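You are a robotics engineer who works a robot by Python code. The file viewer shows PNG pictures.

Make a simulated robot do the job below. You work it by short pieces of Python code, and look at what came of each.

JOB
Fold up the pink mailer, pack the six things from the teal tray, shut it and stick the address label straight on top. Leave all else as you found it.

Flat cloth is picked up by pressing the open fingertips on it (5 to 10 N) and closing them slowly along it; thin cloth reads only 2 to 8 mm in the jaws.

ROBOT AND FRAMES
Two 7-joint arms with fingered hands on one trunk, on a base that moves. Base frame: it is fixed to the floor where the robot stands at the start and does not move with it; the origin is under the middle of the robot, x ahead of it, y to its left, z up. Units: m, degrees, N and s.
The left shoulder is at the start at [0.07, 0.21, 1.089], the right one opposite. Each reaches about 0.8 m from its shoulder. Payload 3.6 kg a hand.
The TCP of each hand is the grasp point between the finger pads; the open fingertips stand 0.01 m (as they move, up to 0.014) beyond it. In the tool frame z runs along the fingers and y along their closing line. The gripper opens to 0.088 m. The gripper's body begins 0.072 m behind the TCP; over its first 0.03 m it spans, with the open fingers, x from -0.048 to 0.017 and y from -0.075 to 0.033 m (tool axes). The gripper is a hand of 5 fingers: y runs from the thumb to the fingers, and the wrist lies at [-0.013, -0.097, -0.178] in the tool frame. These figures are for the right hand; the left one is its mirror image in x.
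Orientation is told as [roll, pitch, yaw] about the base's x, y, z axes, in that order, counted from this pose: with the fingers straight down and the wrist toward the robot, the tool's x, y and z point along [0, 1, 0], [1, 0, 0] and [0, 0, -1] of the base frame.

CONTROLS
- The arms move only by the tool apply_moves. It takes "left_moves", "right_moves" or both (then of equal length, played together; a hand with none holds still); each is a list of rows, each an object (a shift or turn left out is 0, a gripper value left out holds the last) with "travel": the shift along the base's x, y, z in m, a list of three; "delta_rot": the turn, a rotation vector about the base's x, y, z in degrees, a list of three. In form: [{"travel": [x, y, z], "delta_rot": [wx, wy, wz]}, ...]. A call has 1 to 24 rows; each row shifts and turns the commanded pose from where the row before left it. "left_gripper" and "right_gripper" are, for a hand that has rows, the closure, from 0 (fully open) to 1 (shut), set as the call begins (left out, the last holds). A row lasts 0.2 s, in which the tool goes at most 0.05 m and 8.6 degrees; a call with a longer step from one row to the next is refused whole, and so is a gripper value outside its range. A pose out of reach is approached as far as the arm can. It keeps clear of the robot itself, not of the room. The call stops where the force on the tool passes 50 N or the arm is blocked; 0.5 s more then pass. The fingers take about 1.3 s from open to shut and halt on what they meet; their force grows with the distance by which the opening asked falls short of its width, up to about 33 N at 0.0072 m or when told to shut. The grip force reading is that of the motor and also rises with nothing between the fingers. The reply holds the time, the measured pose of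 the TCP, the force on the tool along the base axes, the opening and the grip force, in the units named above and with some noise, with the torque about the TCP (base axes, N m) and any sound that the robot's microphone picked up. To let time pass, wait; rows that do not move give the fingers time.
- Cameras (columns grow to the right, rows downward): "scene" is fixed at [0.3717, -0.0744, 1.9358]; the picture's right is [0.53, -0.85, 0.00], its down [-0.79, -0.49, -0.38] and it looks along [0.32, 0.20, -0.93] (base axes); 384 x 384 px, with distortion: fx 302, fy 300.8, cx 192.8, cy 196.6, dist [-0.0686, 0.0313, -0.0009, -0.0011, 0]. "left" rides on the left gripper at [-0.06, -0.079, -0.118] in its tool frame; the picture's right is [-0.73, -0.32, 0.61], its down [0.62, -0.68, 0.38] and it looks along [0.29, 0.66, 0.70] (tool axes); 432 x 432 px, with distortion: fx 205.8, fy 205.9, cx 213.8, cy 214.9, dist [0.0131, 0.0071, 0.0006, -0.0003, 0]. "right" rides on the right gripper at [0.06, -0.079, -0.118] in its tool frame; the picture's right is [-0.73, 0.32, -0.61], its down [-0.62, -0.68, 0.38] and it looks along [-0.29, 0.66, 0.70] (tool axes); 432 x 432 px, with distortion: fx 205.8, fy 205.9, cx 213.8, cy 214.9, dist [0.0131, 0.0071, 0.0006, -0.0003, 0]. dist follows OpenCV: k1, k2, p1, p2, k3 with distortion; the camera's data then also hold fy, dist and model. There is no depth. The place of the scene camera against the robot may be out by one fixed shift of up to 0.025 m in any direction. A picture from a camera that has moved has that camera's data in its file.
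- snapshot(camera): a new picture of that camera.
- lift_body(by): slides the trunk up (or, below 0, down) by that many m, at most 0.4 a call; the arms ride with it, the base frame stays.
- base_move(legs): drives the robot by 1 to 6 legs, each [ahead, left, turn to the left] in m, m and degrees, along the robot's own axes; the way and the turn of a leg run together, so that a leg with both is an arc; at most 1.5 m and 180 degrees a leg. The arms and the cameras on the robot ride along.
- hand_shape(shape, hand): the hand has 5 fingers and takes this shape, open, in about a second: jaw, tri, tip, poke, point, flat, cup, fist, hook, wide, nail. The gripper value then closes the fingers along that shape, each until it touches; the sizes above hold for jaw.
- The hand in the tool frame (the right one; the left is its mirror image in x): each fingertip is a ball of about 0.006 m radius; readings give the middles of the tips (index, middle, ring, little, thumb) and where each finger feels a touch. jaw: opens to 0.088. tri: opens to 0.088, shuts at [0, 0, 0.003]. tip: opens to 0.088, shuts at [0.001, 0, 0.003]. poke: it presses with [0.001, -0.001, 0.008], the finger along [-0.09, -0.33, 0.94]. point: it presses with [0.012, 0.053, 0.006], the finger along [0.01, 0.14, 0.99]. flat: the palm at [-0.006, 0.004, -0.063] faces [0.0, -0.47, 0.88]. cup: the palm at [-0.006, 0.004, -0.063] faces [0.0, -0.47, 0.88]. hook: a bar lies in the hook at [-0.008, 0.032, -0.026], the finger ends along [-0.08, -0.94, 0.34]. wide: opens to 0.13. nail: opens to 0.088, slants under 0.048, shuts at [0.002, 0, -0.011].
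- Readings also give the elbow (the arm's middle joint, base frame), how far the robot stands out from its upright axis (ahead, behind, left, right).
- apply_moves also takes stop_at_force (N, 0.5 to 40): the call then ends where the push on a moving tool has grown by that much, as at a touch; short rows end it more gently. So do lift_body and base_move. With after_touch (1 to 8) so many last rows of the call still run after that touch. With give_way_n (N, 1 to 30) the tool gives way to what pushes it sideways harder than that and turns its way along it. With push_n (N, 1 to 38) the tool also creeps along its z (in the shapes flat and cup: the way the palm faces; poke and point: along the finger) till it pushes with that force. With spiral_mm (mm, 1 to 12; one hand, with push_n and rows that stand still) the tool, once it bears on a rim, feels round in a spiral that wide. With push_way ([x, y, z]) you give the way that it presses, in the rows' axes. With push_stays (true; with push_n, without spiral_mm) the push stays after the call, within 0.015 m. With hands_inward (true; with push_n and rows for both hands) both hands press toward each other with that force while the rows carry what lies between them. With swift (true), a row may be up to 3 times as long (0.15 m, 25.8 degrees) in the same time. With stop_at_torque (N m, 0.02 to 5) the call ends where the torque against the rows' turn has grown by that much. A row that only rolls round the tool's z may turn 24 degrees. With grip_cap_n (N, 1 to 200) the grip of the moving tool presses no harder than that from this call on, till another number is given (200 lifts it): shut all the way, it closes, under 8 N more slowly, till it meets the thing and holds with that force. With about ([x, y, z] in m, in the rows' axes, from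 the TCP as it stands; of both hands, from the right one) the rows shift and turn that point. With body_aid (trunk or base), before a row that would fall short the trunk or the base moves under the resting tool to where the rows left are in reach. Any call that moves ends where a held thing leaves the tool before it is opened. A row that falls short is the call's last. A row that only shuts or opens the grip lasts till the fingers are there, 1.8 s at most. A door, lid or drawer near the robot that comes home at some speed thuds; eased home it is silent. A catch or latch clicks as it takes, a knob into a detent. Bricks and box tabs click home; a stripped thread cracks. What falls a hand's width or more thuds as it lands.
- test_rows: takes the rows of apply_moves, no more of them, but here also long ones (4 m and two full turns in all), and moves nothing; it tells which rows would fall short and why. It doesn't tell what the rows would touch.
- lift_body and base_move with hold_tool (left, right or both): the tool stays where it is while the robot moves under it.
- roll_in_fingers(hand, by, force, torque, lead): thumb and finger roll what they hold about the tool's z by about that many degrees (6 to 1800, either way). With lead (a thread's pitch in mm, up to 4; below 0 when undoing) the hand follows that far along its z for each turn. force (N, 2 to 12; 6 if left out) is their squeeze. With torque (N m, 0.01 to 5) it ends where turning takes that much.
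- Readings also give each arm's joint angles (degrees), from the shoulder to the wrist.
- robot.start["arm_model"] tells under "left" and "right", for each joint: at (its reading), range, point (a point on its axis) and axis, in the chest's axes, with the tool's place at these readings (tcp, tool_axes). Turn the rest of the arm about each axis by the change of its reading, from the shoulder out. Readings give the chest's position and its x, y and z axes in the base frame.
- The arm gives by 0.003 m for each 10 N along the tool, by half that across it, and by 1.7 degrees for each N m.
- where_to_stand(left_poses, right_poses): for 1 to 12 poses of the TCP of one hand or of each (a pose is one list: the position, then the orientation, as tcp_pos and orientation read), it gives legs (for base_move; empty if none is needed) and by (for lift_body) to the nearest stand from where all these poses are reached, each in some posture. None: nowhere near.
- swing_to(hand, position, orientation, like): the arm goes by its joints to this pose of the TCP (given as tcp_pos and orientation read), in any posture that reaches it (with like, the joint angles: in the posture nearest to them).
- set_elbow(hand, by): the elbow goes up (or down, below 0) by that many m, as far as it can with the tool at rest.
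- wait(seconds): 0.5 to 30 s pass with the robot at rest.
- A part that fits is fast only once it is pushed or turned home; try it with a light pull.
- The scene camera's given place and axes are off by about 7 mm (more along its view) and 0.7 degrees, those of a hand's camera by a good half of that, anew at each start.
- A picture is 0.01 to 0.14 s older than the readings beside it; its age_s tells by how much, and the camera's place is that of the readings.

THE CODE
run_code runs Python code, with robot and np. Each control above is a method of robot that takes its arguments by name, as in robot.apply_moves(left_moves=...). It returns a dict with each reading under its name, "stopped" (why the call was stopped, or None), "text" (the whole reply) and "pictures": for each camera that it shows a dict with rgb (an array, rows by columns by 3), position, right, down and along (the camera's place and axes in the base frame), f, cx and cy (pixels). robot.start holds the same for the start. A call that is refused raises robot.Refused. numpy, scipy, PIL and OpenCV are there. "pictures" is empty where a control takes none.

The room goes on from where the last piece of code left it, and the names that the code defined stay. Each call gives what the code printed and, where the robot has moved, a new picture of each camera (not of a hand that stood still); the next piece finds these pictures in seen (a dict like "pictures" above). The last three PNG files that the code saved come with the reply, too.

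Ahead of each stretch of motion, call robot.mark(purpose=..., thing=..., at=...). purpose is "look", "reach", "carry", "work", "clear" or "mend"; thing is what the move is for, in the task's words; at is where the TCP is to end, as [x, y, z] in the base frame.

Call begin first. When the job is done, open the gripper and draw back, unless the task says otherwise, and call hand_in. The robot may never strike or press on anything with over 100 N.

Request:
begin()

```text
The code runs in /workdir/runs/start0.
time_s: 0.0
left_tcp_pos: [0.4638, 0.1855, 1.0533]
left_orientation: [-0.1, 0.0, 0.0]
left_wrist_force: [0.0, -0.3, 0.4]
left_moment: [0.03, -0.01, 0.05]
left_opening: 0.0874
left_finger_force: 0.0
left_shape: jaw
left_fingertips: [[-0.0045, 0.0484, 0.0025], [0.0094, 0.0498, 0.0028], [0.0234, 0.0505, 0.0003], [0.0361, 0.0487, -0.0163], [0.0002, -0.0503, 0.0008]]
left_joint angles: [124.7, 57.6, -100.1, 125.2, 81.9, -80.9, 68.4]
left_elbow: [0.2306, 0.456, 1.1919]
right_tcp_pos: [0.479, -0.2098, 0.9903]
right_orientation: [0.0, 0.1, 0.1]
right_wrist_force: [-0.4, -0.5, -0.3]
right_moment: [0.0, -0.03, -0.01]
right_opening: 0.0873
right_finger_force: 0.1
right_shape: jaw
right_fingertips: [[0.0053, 0.0494, 0.0024], [-0.0093, 0.0496, 0.0035], [-0.0226, 0.0503, 0.0002], [-0.0359, 0.047, -0.0161], [0.0, -0.0499, 0.0001]]
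right_joint angles: [103.2, 63.0, -88.4, 126.8, 69.4, -80.9, 65.3]
right_elbow: [0.2302, -0.4696, 1.1293]
trunk travel left (down, up): [-0.625, 0.315]
robot x, y, heading: [-0.0006, -0.0003, 0.0]
stands out: [0.543, 0.267, 0.519, 0.533]
chest position: [0.0032, 0.0003, 1.0904]
chest axes: [[1.0, 0.0, -0.0024], [0.0, 1.0, 0.0001], [0.0024, -0.0001, 1.0]]
at 0 s; pictures: scene, right, left
```

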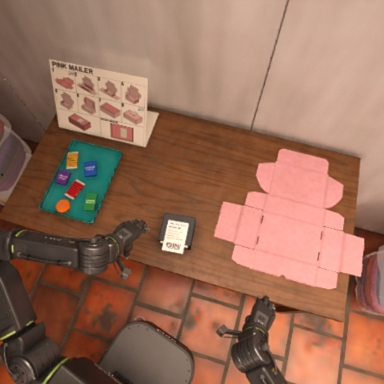

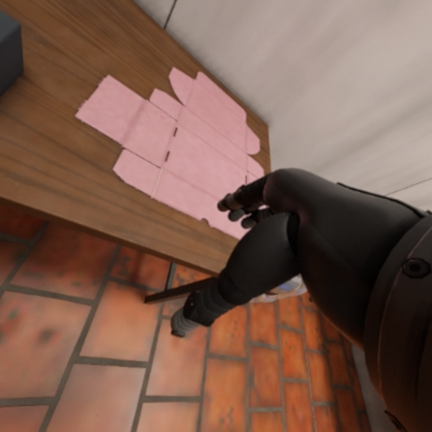

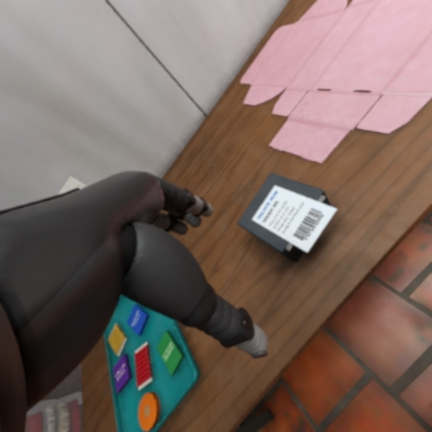

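```python
import cv2, numpy as np
from PIL import Image
print(robot.start.keys())
P=robot.start['pictures']
for k,v in P.items():
    print(k,{a:(b if a!='rgb' else b.shape) for a,b in v.items()})
print(robot.start['arm_model'])
def up(img,box,s,name):
    x0,y0,x1,y1=box
    c=img[y0:y1,x0:x1]
    c=cv2.resize(c,None,fx=s,fy=s,interpolation=cv2.INTER_CUBIC)
    Image.fromarray(c).save(name)
sc=P['scene']['rgb']
up(sc,(40,50,170,160),8,'a.png')
up(sc,(205,135,375,305),6,'b.png')
up(sc,(20,130,210,270),5,'c.png')
```

```text
dict_keys(['stopped', 'text', 'time_s', 'left_tcp_pos', 'left_orientation', 'left_wrist_force', 'left_moment', 'left_opening', 'left_finger_force', 'left_shape', 'left_fingertips', 'left_joint angles', 'left_elbow', 'right_tcp_pos', 'right_orientation', 'right_wrist_force', 'right_moment', 'right_opening', 'right_finger_force', 'right_shape', 'right_fingertips', 'right_joint angles', 'right_elbow', 'trunk travel left (down, up)', 'robot x, y, heading', 'stands out', 'chest position', 'chest axes', 'pictures', 'arm_model'])
scene {'position': array([ 0.3717, -0.0744,  1.9358]), 'right': array([ 0.5267, -0.8501,  0.    ]), 'down': array([-0.7866, -0.4874, -0.379 ]), 'along': array([ 0.3222,  0.1996, -0.9254]), 'f': 302.0, 'cx': 192.8, 'cy': 196.6, 'fy': 300.8, 'dist': array([-0.0686,  0.0313, -0.0009, -0.0011,  0.    ]), 'model': 'radial', 'age_s': 0.045, 'rgb': (384, 384, 3)}
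right {'position': array([ 0.4005, -0.1501,  1.1081]), 'right': array([ 0.3224, -0.7264,  0.6069]), 'down': array([-0.682 , -0.6229, -0.3832]), 'along': array([ 0.6564, -0.2904, -0.6962]), 'f': 205.8, 'cx': 213.8, 'cy': 214.9, 'fy': 205.9, 'dist': array([ 0.0131,  0.0071,  0.0006, -0.0003,  0.    ]), 'model': 'radial', 'age_s': 0.036, 'rgb': (432, 432, 3)}
left {'position': array([0.3852, 0.1254, 1.1714]), 'right': array([-0.3239, -0.7255, -0.6073]), 'down': array([-0.6811,  0.6243, -0.3827]), 'along': array([ 0.6568,  0.2897, -0.6963]), 'f': 205.8, 'cx': 213.8, 'cy': 214.9, 'fy': 205.9, 'dist': array([ 0.0131,  0.0071,  0.0006, -0.0003,  0.    ]), 'model': 'radial', 'age_s': 0.054, 'rgb': (432, 432, 3)}
{'left': {'at': [124.71, 57.57, -100.07, 125.19, 81.94, -80.92, 68.37], 'range': [[-66.0, 170.0], [-23.0, 147.0], [-147.0, 147.0], [2.0, 144.0], [-164.0, 164.0], [-81.0, 81.0], [-172.0, 172.0]], 'point': [[0.0674, 0.1425, 0.0003], [0.0674, 0.2104, 0.0003], [0.1079, 0.2881, 0.0285], [0.2251, 0.454, 0.1039], [0.2846, 0.3797, 0.1256], [0.361, 0.1979, 0.1443], [0.3942, 0.1979, 0.1004]], 'axis': [[0.0, -1.0, 0.0001], [-0.5714, 0.0001, 0.8206], [-0.44, -0.8441, -0.3063], [0.4416, 0.0937, -0.8923], [-0.3854, 0.9179, -0.0944], [-0.7403, -0.3687, -0.5622], [-0.6047, -0.0001, 0.7964]], 'slides': [False, False, False, False, False, False, False], 'tcp': [0.4585, 0.1853, -0.0332], 'tool_axes': [[-0.0001, 1.0, 0.0], [1.0, 0.0001, 0.0037], [0.0037, 0.0, -1.0]]}, 'right': {'at': [103.22, 63.01, -88.44, 126.83, 69.36, -80.9, 65.35], 'range': [[-66.0, 170.0], [-23.0, 147.0], [-147.0, 147.0], [2.0, 144.0], [-164.0, 164.0], [-81.0, 81.0], [-172.0, 172.0]], 'point': [[0.0674, -0.1423, 0.0003], [0.0674, -0.2102, 0.0003], [0.108, -0.2922, 0.01], [0.2279, -0.4703, 0.0393], [0.2927, -0.3996, 0.0572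], [0.3766, -0.2219, 0.0816], [0.4099, -0.2219, 0.0378]], 'axis': [[0.0, -1.0, 0.0001], [0.231, -0.0001, -0.973], [0.4415, -0.8911, 0.1049], [-0.2545, -0.0123, 0.967], [0.424, 0.8973, 0.1229], [0.7237, -0.4173, 0.5497], [0.6047, -0.0004, -0.7965]], 'slides': [False, False, False, False, False, False, False], 'tcp': [0.4742, -0.2093, -0.0959], 'tool_axes': [[0.0004, 1.0, -0.0002], [1.0, -0.0004, 0.0036], [0.0036, -0.0002, -1.0]]}}
at 0 s; pictures: a.png, b.png, c.png
```

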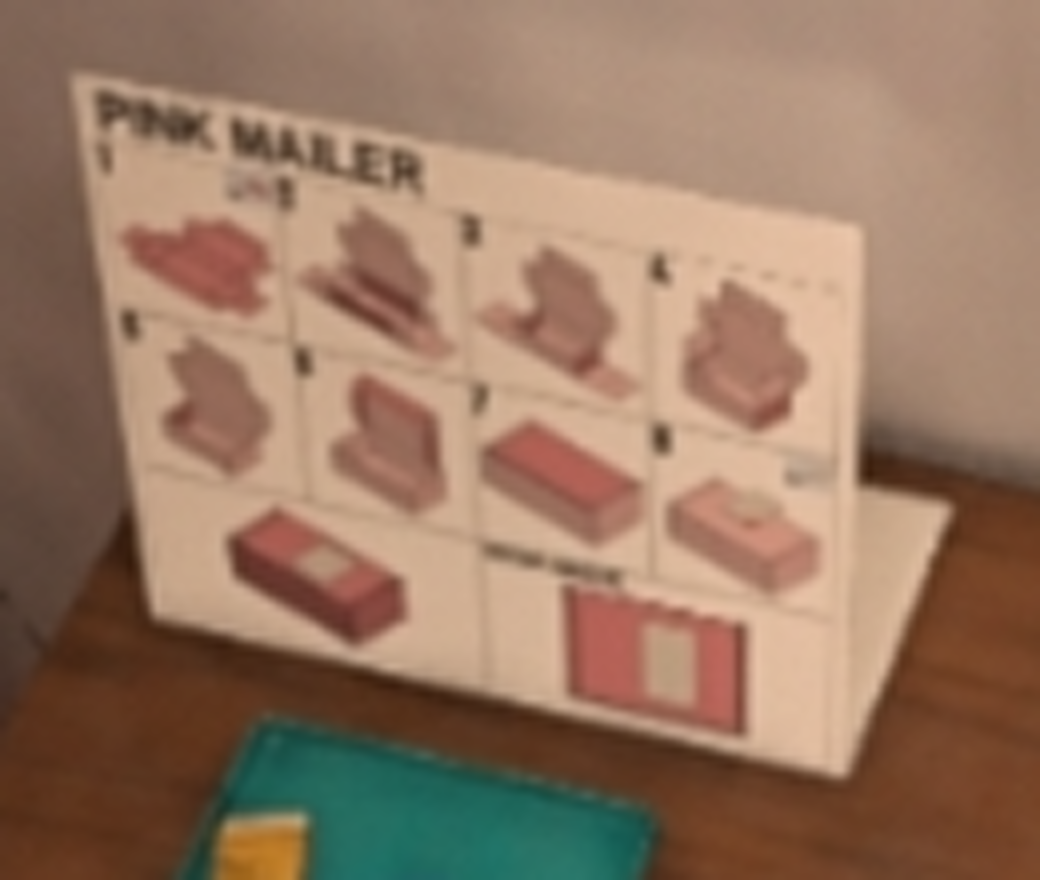

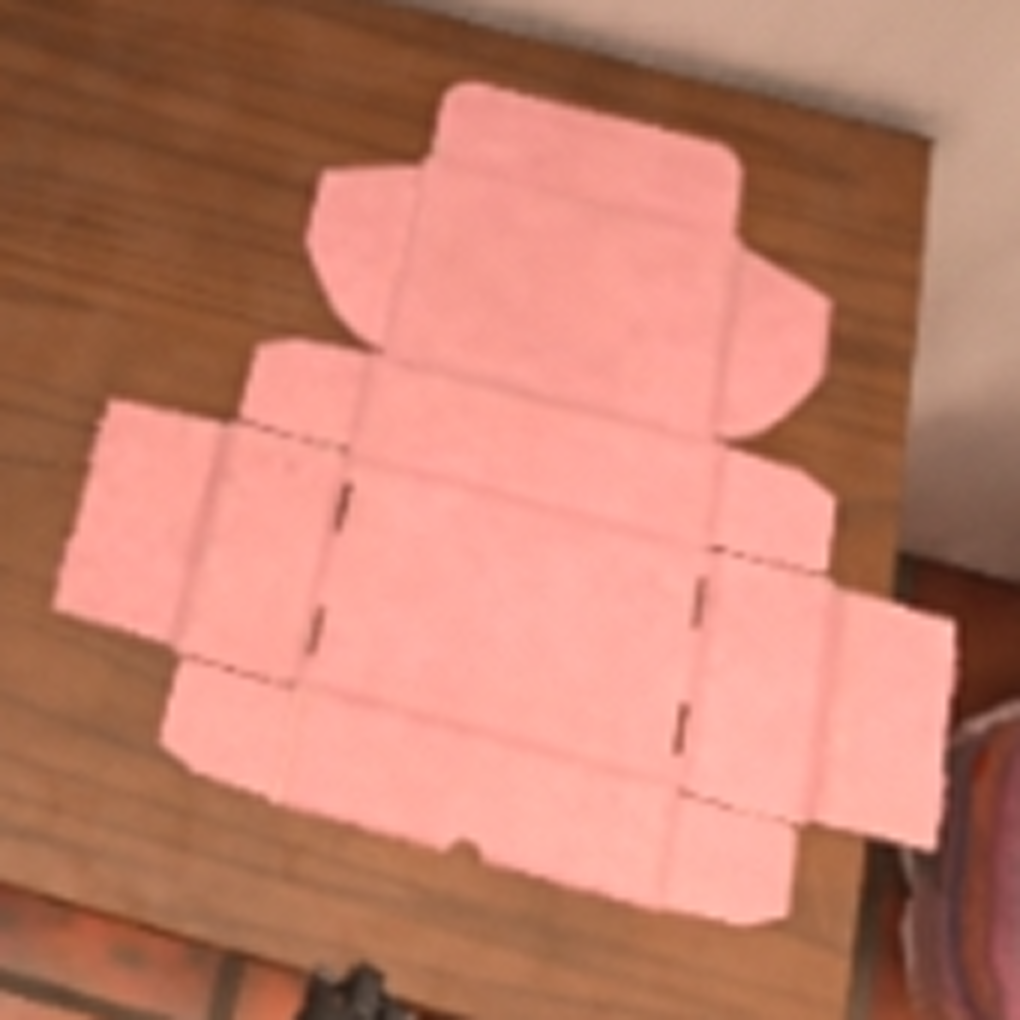

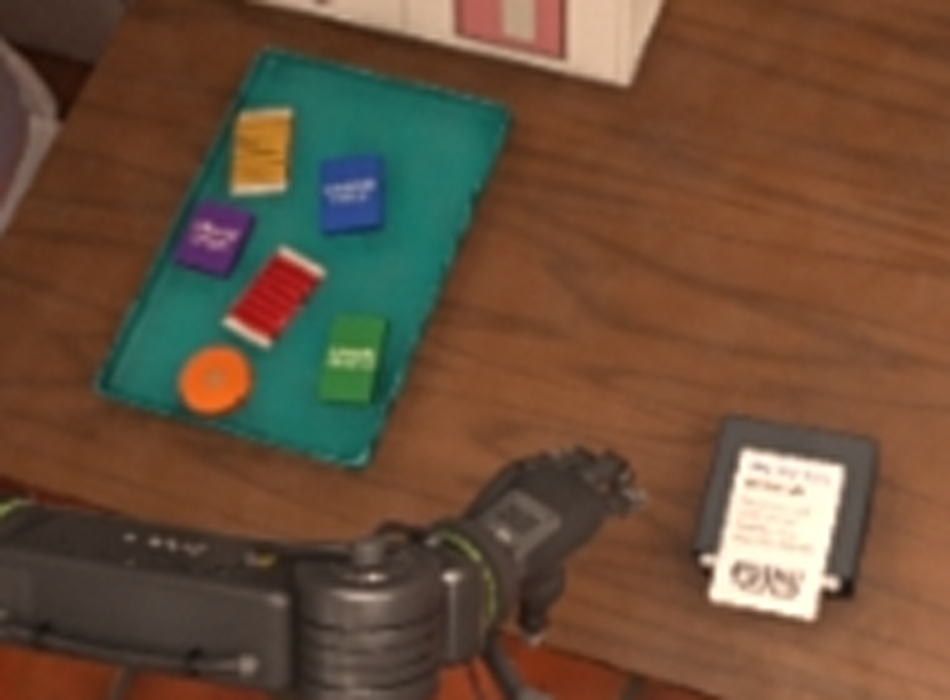

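```python
def snap(cam,n=1):
    acc=None
    for i in range(n):
        r=robot.snapshot(camera=cam)
        p=r['pictures'][cam]
        acc=p['rgb'].astype(np.float64) if acc is None else acc+p['rgb']
    p=dict(p); p['rgb']=(acc/n).clip(0,255).astype(np.uint8); p['rgbf']=acc/n
    return p
S0=snap('scene',8); L0=snap('left',6); R0=snap('right',6)
def upg(img,box,s,name,step=10,gain=None):
    x0,y0,x1,y1=box
    c=img[y0:y1,x0:x1]
    c=cv2.resize(c,None,fx=s,fy=s,interpolation=cv2.INTER_CUBIC).copy()
    if step:
        for x in range((x0//step+1)*step,x1,step):
            X=int((x-x0+0.5)*s); cv2.line(c,(X,0),(X,8),(255,255,0),1); cv2.putText(c,str(x),(X-12,20),0,0.35,(255,255,0),1)
        for y in range((y0//step+1)*step,y1,step):
            Y=int((y-y0+0.5)*s); cv2.line(c,(0,Y),(8,Y),(255,255,0),1); cv2.putText(c,str(y),(10,Y+4),0,0.35,(255,255,0),1)
    Image.fromarray(c).save(name)
upg(S0['rgb'],(45,55,160,155),9,'a.png',0)
upg(R0['rgb'],(65,55,275,255),5,'b.png')
upg(L0['rgb'],(225,0,432,270),4,'c.png')
print(robot.snapshot(camera='scene')['text'])
```

```text
taken
at 0 s; pictures: a.png, b.png, c.png
```

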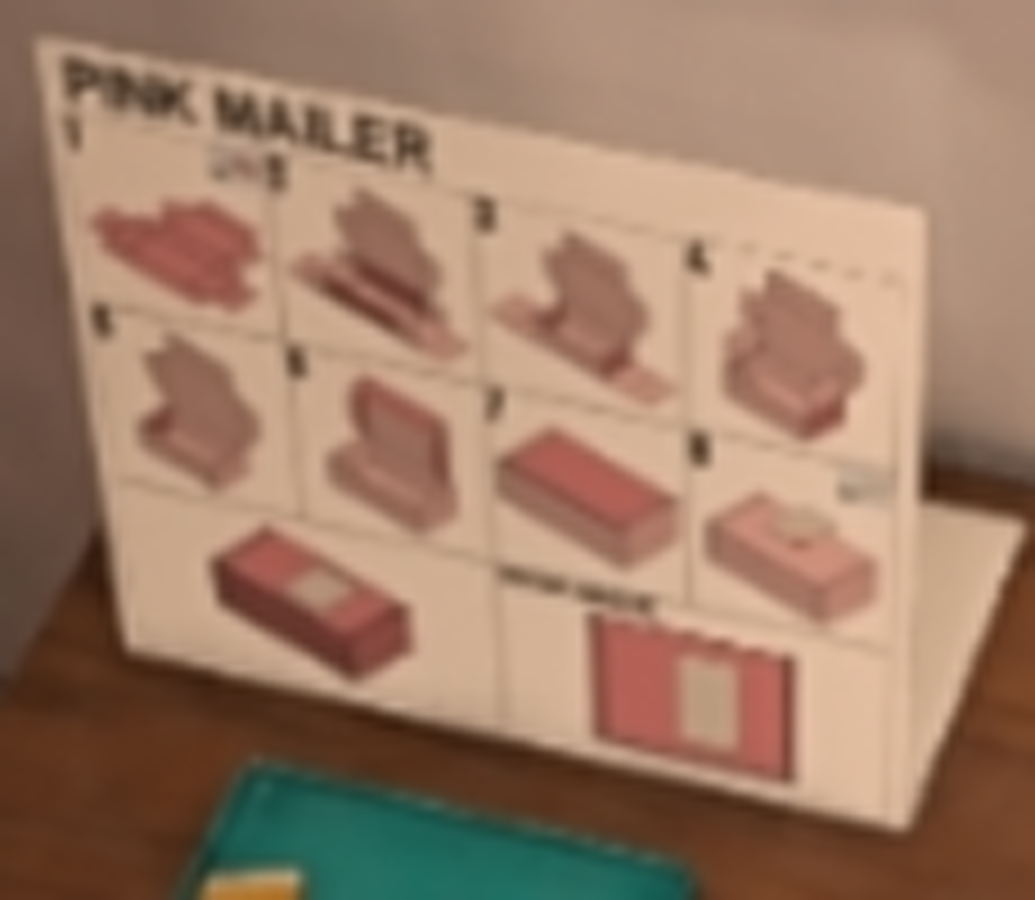

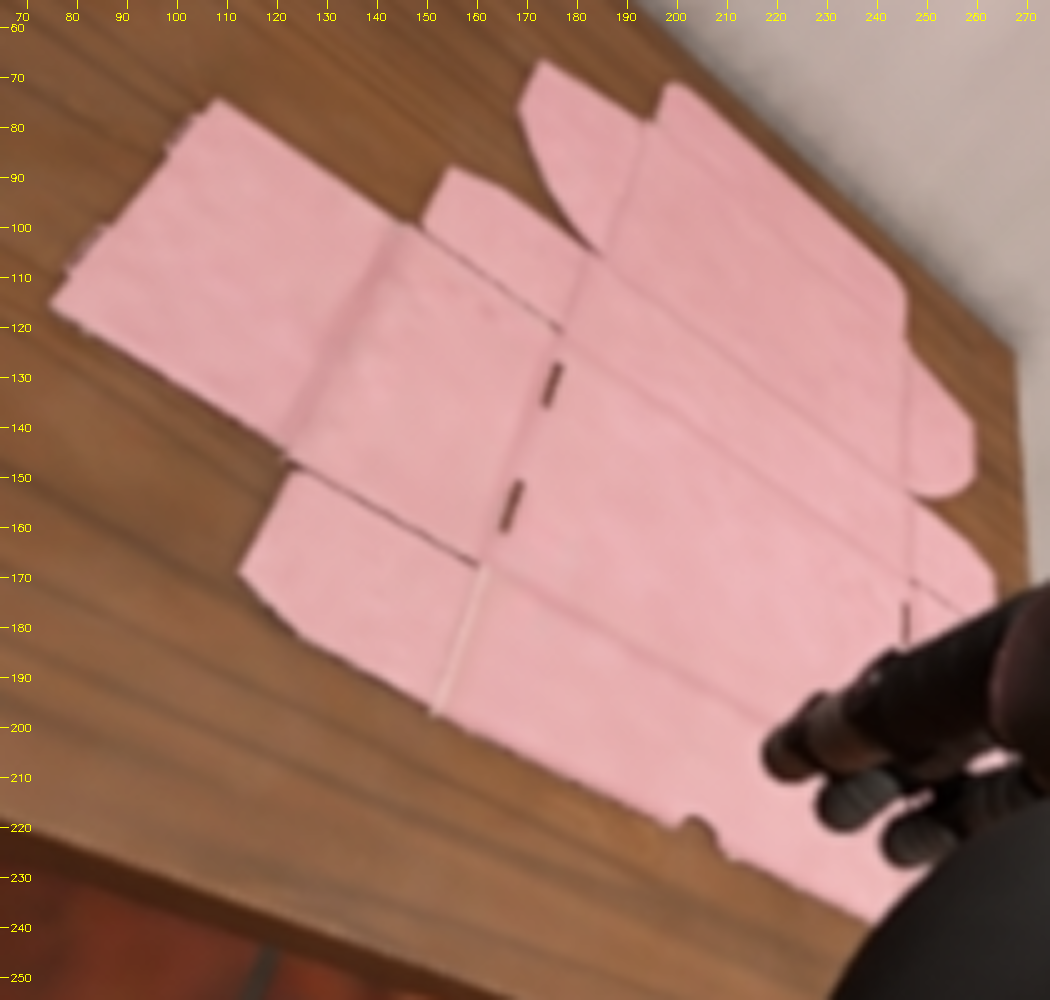

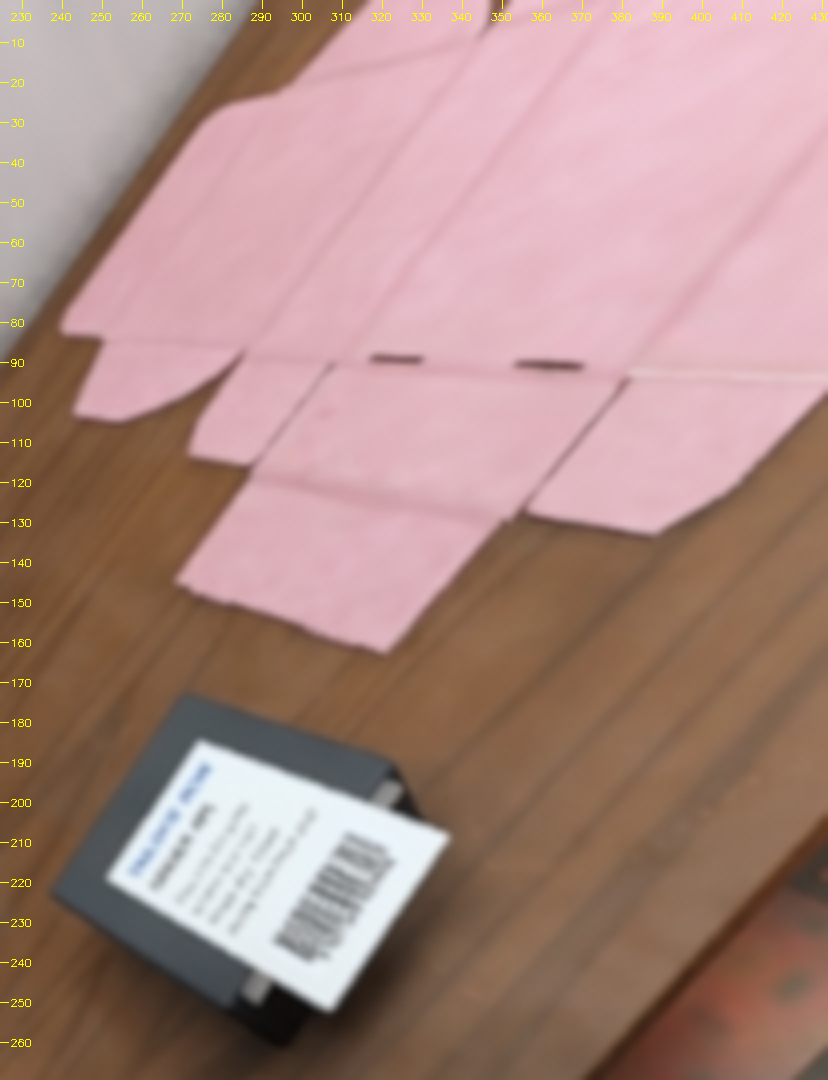

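```python
def Kd(p): return np.array([[p['f'],0,p['cx']],[0,p.get('fy',p['f']),p['cy']],[0,0,1.]]),np.array(p['dist'],float)
def Rc(p): 
    R=np.array([p['right'],p['down'],p['along']],float).T
    u,s,vt=np.linalg.svd(R); return u@vt
def ray(p,uv):
    K,d=Kd(p); n=cv2.undistortPoints(np.array(uv,float).reshape(-1,1,2),K,d).reshape(-1,2)
    v=np.c_[n,np.ones(len(n))]@Rc(p).T
    v/=np.linalg.norm(v,axis=1)[:,None]
    return v[0] if np.ndim(uv)==1 else v
def onz(p,uv,z):
    v=ray(p,uv); c=np.array(p['position'])
    if v.ndim==1: return c+v*(z-c[2])/v[2]
    return c+v*((z-c[2])/v[:,2])[:,None]
def proj(p,X):
    K,d=Kd(p); X=np.array(X,float); Y=(X.reshape(-1,3)-p['position'])@Rc(p)
    uv,_=cv2.projectPoints(Y,np.zeros(3),np.zeros(3),K,d); uv=uv.reshape(-1,2)
    return uv[0] if X.ndim==1 else uv
def tri(obs):
    A=np.zeros((3,3)); b=np.zeros(3)
    for p,uv in obs:
        v=ray(p,uv); M=np.eye(3)-np.outer(v,v); A+=M; b+=M@p['position']
    X=np.linalg.solve(A,b)
    return X,[round(float(np.linalg.norm(proj(p,X)-uv)),1) for p,uv in obs]
def cp(o,s,XY): return np.array(o)+np.array(XY,float)/s-0.5
np.set_printoptions(precision=4,suppress=True,linewidth=150)
s=lambda X:cp((205,135),6,X); r=lambda X:cp((65,55),5,X); l=lambda X:cp((225,0),4,X)
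pts={'far':((110,400),(218,97),(175,581)),'near':((52,610),(48,305),(387,654)),'slotF':((345,505),(553,385),(397,358)),'slotN':((317,630),(512,506),(549,365)),'dust':((322,171),(541,58),(72,415)),'earN':((160,740),(238,571),(656,535))}
for k,(a,b,c) in pts.items():
    print(k,tri([(S0,s(a)),(R0,r(b)),(L0,l(c))]),tri([(R0,r(b)),(L0,l(c))]),tri([(S0,s(a)),(R0,r(b))]))
```

```text
far (array([0.818 , 0.0635, 0.7825]), [1.3, 2.9, 0.8]) (array([0.8106, 0.0648, 0.7873]), [0.3, 0.3]) (array([0.8169, 0.0624, 0.7857]), [1.2, 2.8])
near (array([0.6694, 0.0208, 0.7828]), [1.0, 2.5, 1.8]) (array([0.6652, 0.0221, 0.7865]), [1.4, 1.1]) (array([0.6688, 0.0195, 0.7882]), [0.8, 2.2])
slotF (array([ 0.835 , -0.1082,  0.7815]), [1.5, 3.0, 1.5]) (array([ 0.8198, -0.103 ,  0.792 ]), [0.3, 0.3]) (array([ 0.8369, -0.1073,  0.7816]), [1.5, 2.7])
slotN (array([ 0.7485, -0.1318,  0.7834]), [1.4, 2.8, 1.6]) (array([ 0.7381, -0.1266,  0.7922]), [0.7, 0.7]) (array([ 0.7495, -0.1313,  0.785 ]), [1.4, 2.6])
dust (array([1.0554, 0.0238, 0.7806]), [1.8, 3.0, 0.5]) (array([1.0377, 0.0265, 0.789 ]), [0.0, 0.0]) (array([1.0543, 0.0233, 0.7828]), [1.8, 2.9])
earN (array([ 0.6303, -0.081 ,  0.7844]), [1.3, 2.8, 3.0]) (array([ 0.6239, -0.0782,  0.7909]), [1.7, 1.7]) (array([ 0.6315, -0.0808,  0.7879]), [1.0, 2.6])
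at 0 s; pictures: none, as the robot has not moved
```

```python
def ortho(p,c,ang,half,z,res=0.001,name=None,grid=0.05,img=None):
    # local frame: u = 'ahead' rotated by ang (image up), v = left (image left)
    a=np.radians(ang); U=np.array([np.cos(a),np.sin(a),0]); V=np.array([-np.sin(a),np.cos(a),0])
    hu,hv=half
    us=np.arange(hu,-hu,-res); vs=np.arange(hv,-hv,-res)
    uu,vv=np.meshgrid(us,vs,indexing='ij')
    X=np.array([c[0],c[1],z])+uu[...,None]*U+vv[...,None]*V
    uv=proj(p,X.reshape(-1,3)).reshape(len(us),len(vs),2).astype(np.float32)
    front=((X-p['position'])@p['along'])>0.02
    o=cv2.remap(p['rgb'] if img is None else img,uv[...,0],uv[...,1],cv2.INTER_CUBIC); o[~front]=0
    if grid:
        for g in np.arange(-1,1,grid):
            if abs(g)<hv:
                x=int(round((hv-g)/res)); cv2.line(o,(x,0),(x,10),(255,255,0),1); cv2.putText(o,'%d'%round(g*1000),(x-12,22),0,0.38,(255,255,0),1)
            if abs(g)<hu:
                y=int(round((hu-g)/res)); cv2.line(o,(0,y),(10,y),(255,255,0),1); cv2.putText(o,'%d'%round(g*1000),(12,y+4),0,0.38,(255,255,0),1)
    if name: Image.fromarray(o).save(name)
    return o
ZT=0.785
ortho(S0,(0.85,0.1),-16,(0.45,0.8),ZT,0.0013,'a.png',0.1)
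ortho(S0,(0.80,-0.25),-16,(0.33,0.36),ZT,0.0007,'b.png')
ortho(R0,(0.80,-0.25),-16,(0.33,0.36),ZT,0.0007,'c.png');
```

```text
at 0 s; pictures: a.png, b.png, c.png
```

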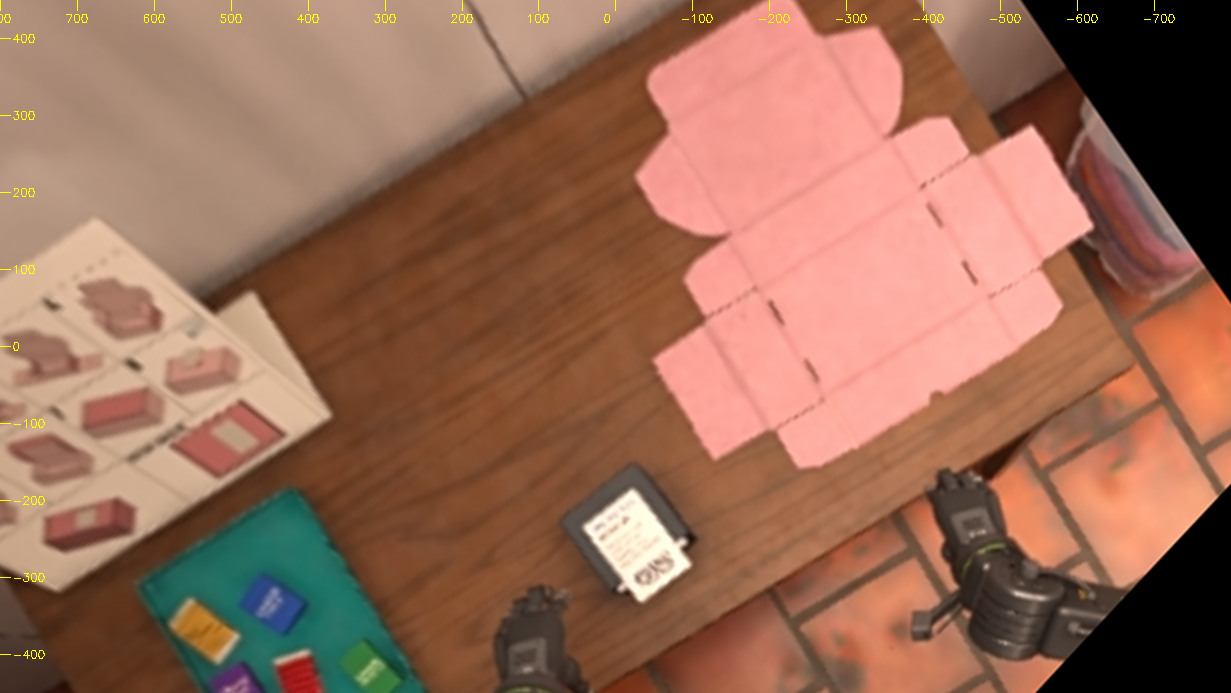

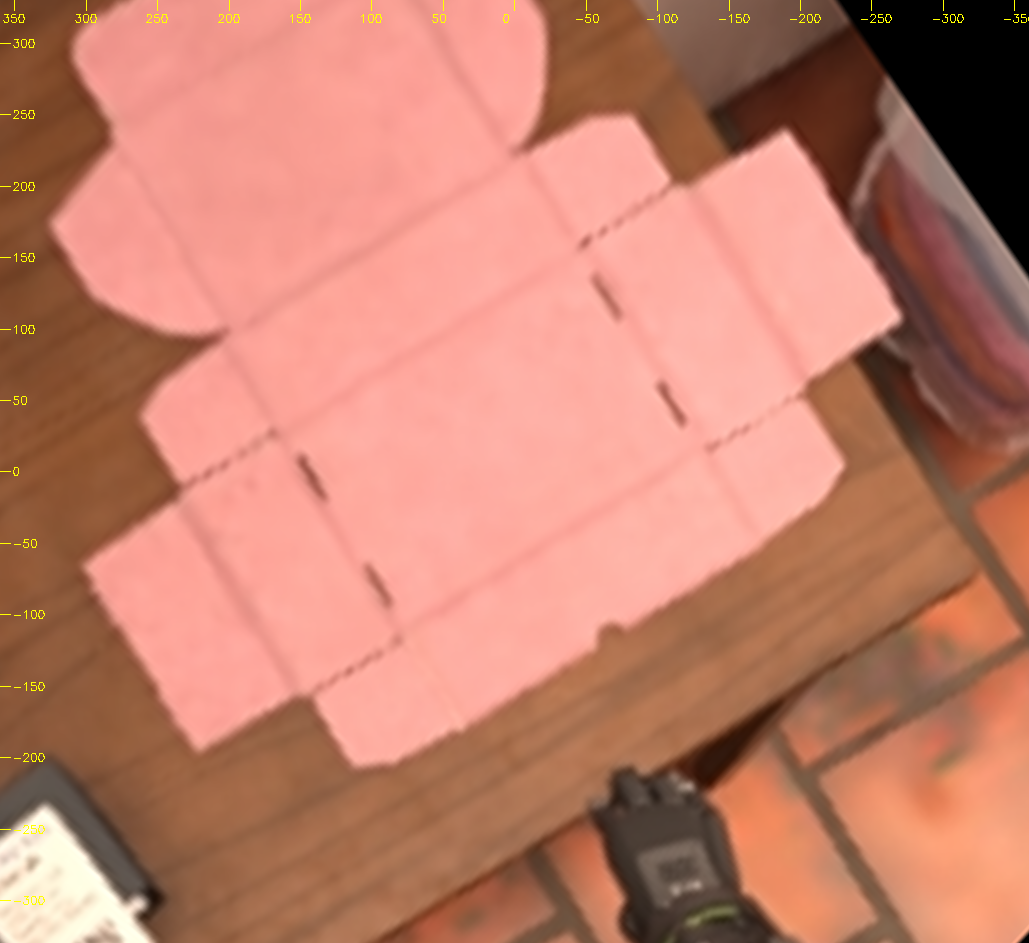

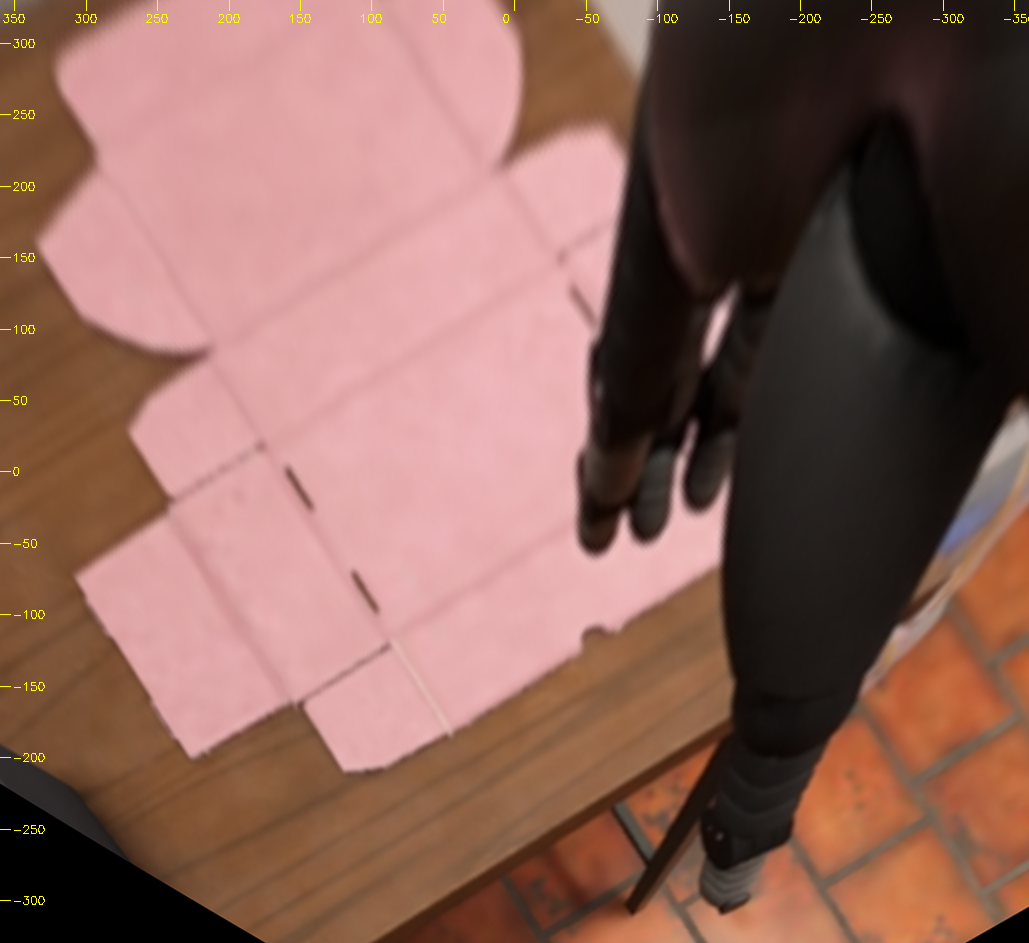

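```python
ortho(S0,(0.80,0.1),15.5,(0.42,0.8),ZT,0.0013,'a.png',0.1)
ortho(S0,(0.825,-0.235),15.5,(0.38,0.36),ZT,0.0007,'b.png')
ortho(L0,(0.825,-0.235),15.5,(0.38,0.36),ZT,0.0007,'c.png');
```

```text
at 0 s; pictures: a.png, b.png, c.png
```

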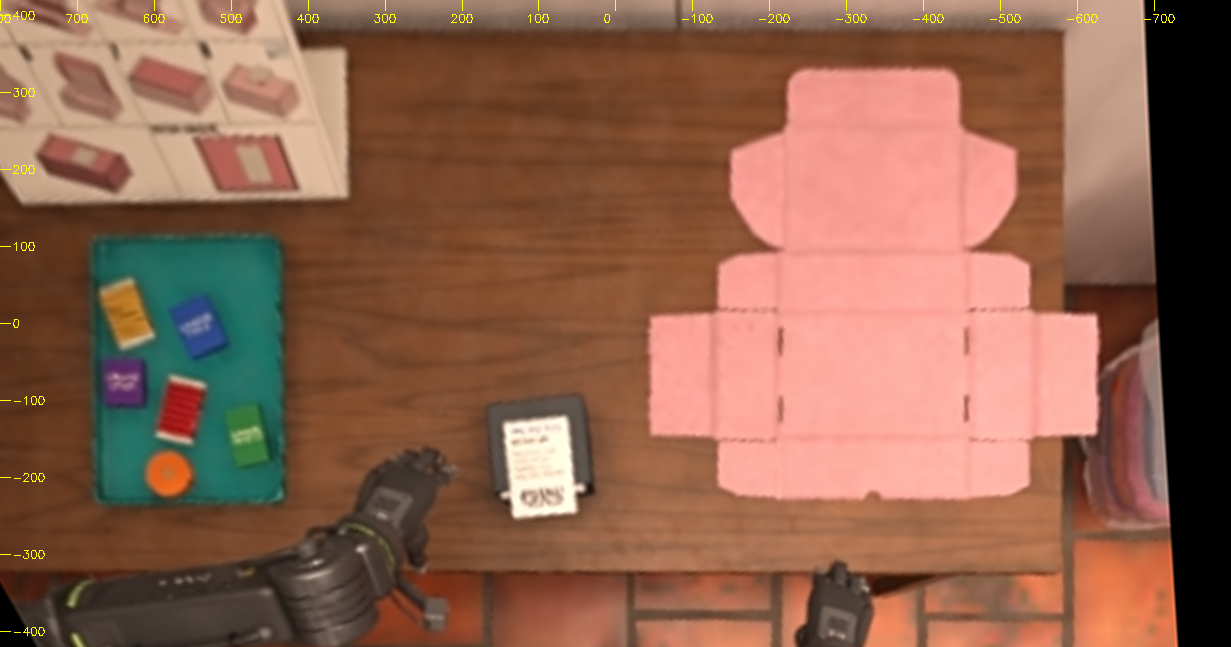

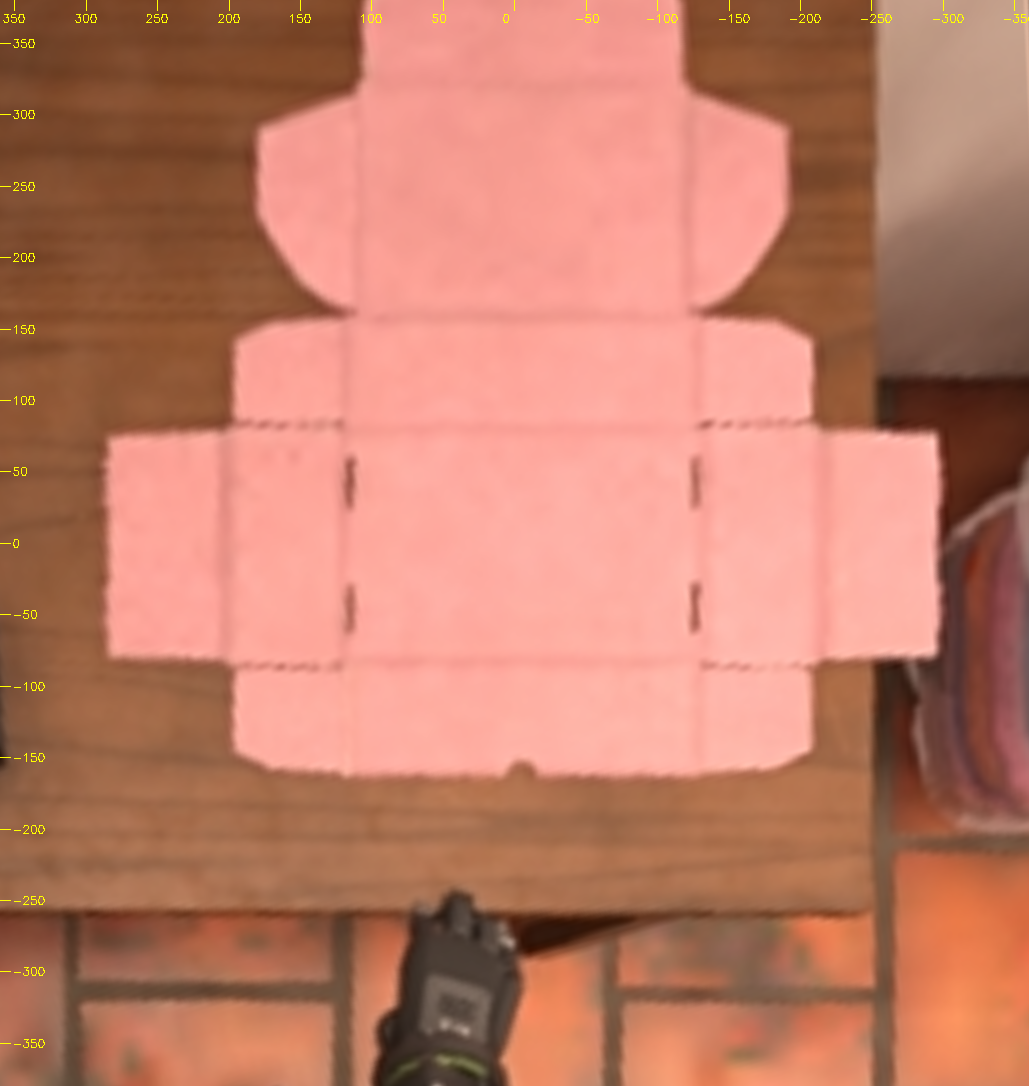

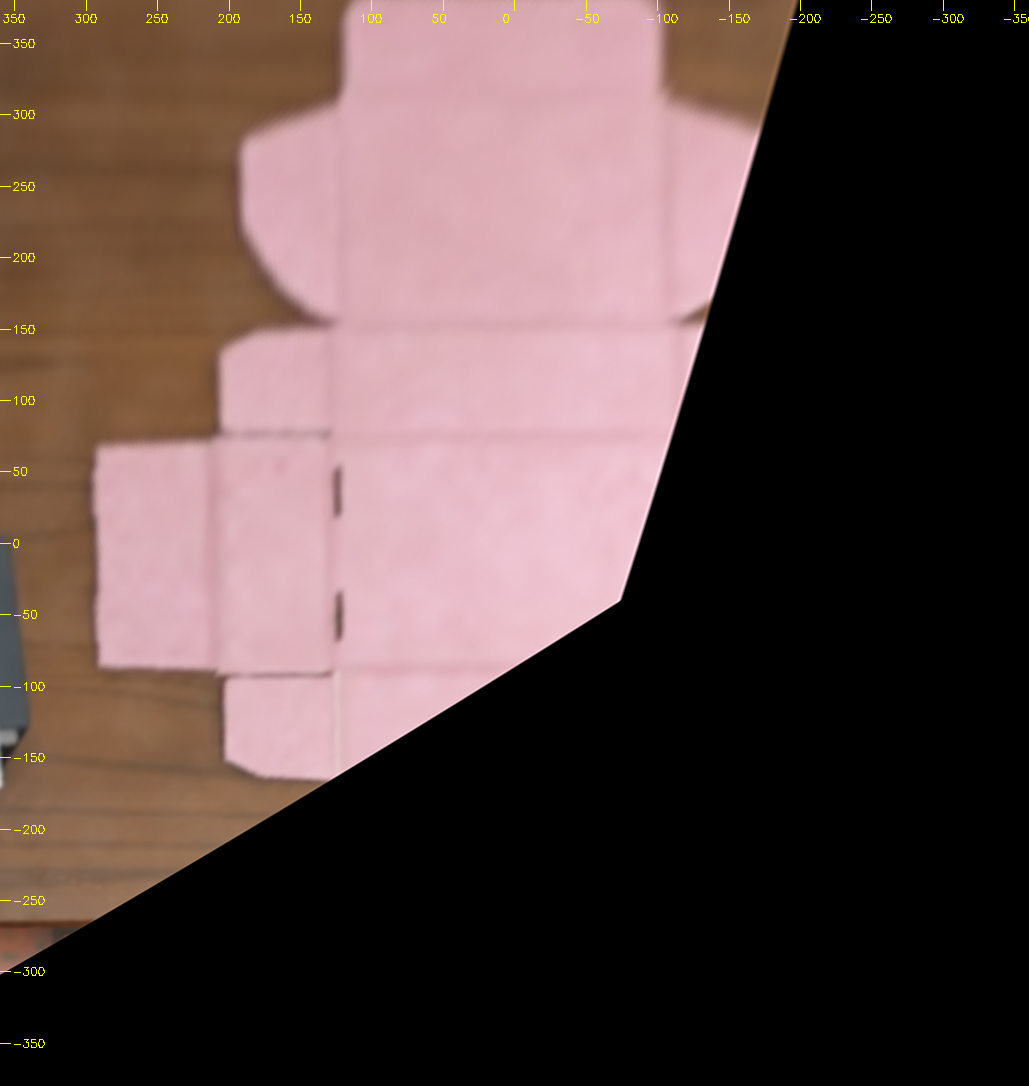

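```python
from scipy.spatial.transform import Rotation as Rot
from scipy.optimize import least_squares
AM=robot.start['arm_model']
R0T=np.array([[0,1,0],[1,0,0],[0,0,-1.]]).T
def ori2R(o): return Rot.from_euler('xyz',o,degrees=True).as_matrix()@R0T
def R2ori(R): return Rot.from_matrix(R@R0T.T).as_euler('xyz',degrees=True)
def rod(a,t):
    a=np.array(a,float); a/=np.linalg.norm(a); K=np.array([[0,-a[2],a[1]],[a[2],0,-a[0]],[-a[1],a[0],0]])
    return np.eye(3)+np.sin(t)*K+(1-np.cos(t))*K@K
def fk(h,q,full=False):
    m=AM[h]; R=np.eye(3); t=np.zeros(3); pts=[]; axs=[]
    for i in range(7):
        p=np.array(m['point'][i]); pts.append(R@p+t); axs.append(R@np.array(m['axis'][i]))
        Ri=rod(m['axis'][i],np.radians(q[i]-m['at'][i]))
        t=R@(p-Ri@p)+t; R=R@Ri
    P=R@np.array(m['tcp'])+t; Rt=R@np.array(m['tool_axes']).T
    return (P,Rt,np.array(pts),np.array(axs)) if full else (P,Rt)
for uv,z in [((138,320),0.3),((192,352),0.3),((138,320),0.2),((192,352),0.2),((138,320),0.4),((192,352),0.4)]: print(z,onz(S0,uv,z))
print('leg',onz(R0,(146,300),0.0),onz(R0,(168,290),0.0),onz(R0,(215,280),0))
upg(S0['rgb'],(0,200,384,384),3,'a.png',20)
upg(R0['rgb'],(100,150,432,432),3,'b.png',20)
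upg(L0['rgb'],(0,150,300,432),3,'c.png',20)
```

```text
0.3 [0.2181 0.1567 0.3   ]
0.3 [ 0.2366 -0.1541  0.3   ]
0.2 [0.2087 0.1708 0.2   ]
0.2 [ 0.2283 -0.1589  0.2   ]
0.4 [0.2275 0.1426 0.4   ]
0.4 [ 0.2448 -0.1492  0.4   ]
leg [ 0.6851 -0.4747  0.    ] [ 0.7855 -0.5564  0.    ] [ 1.004  -0.8191  0.    ]
at 0 s; pictures: a.png, b.png, c.png
```

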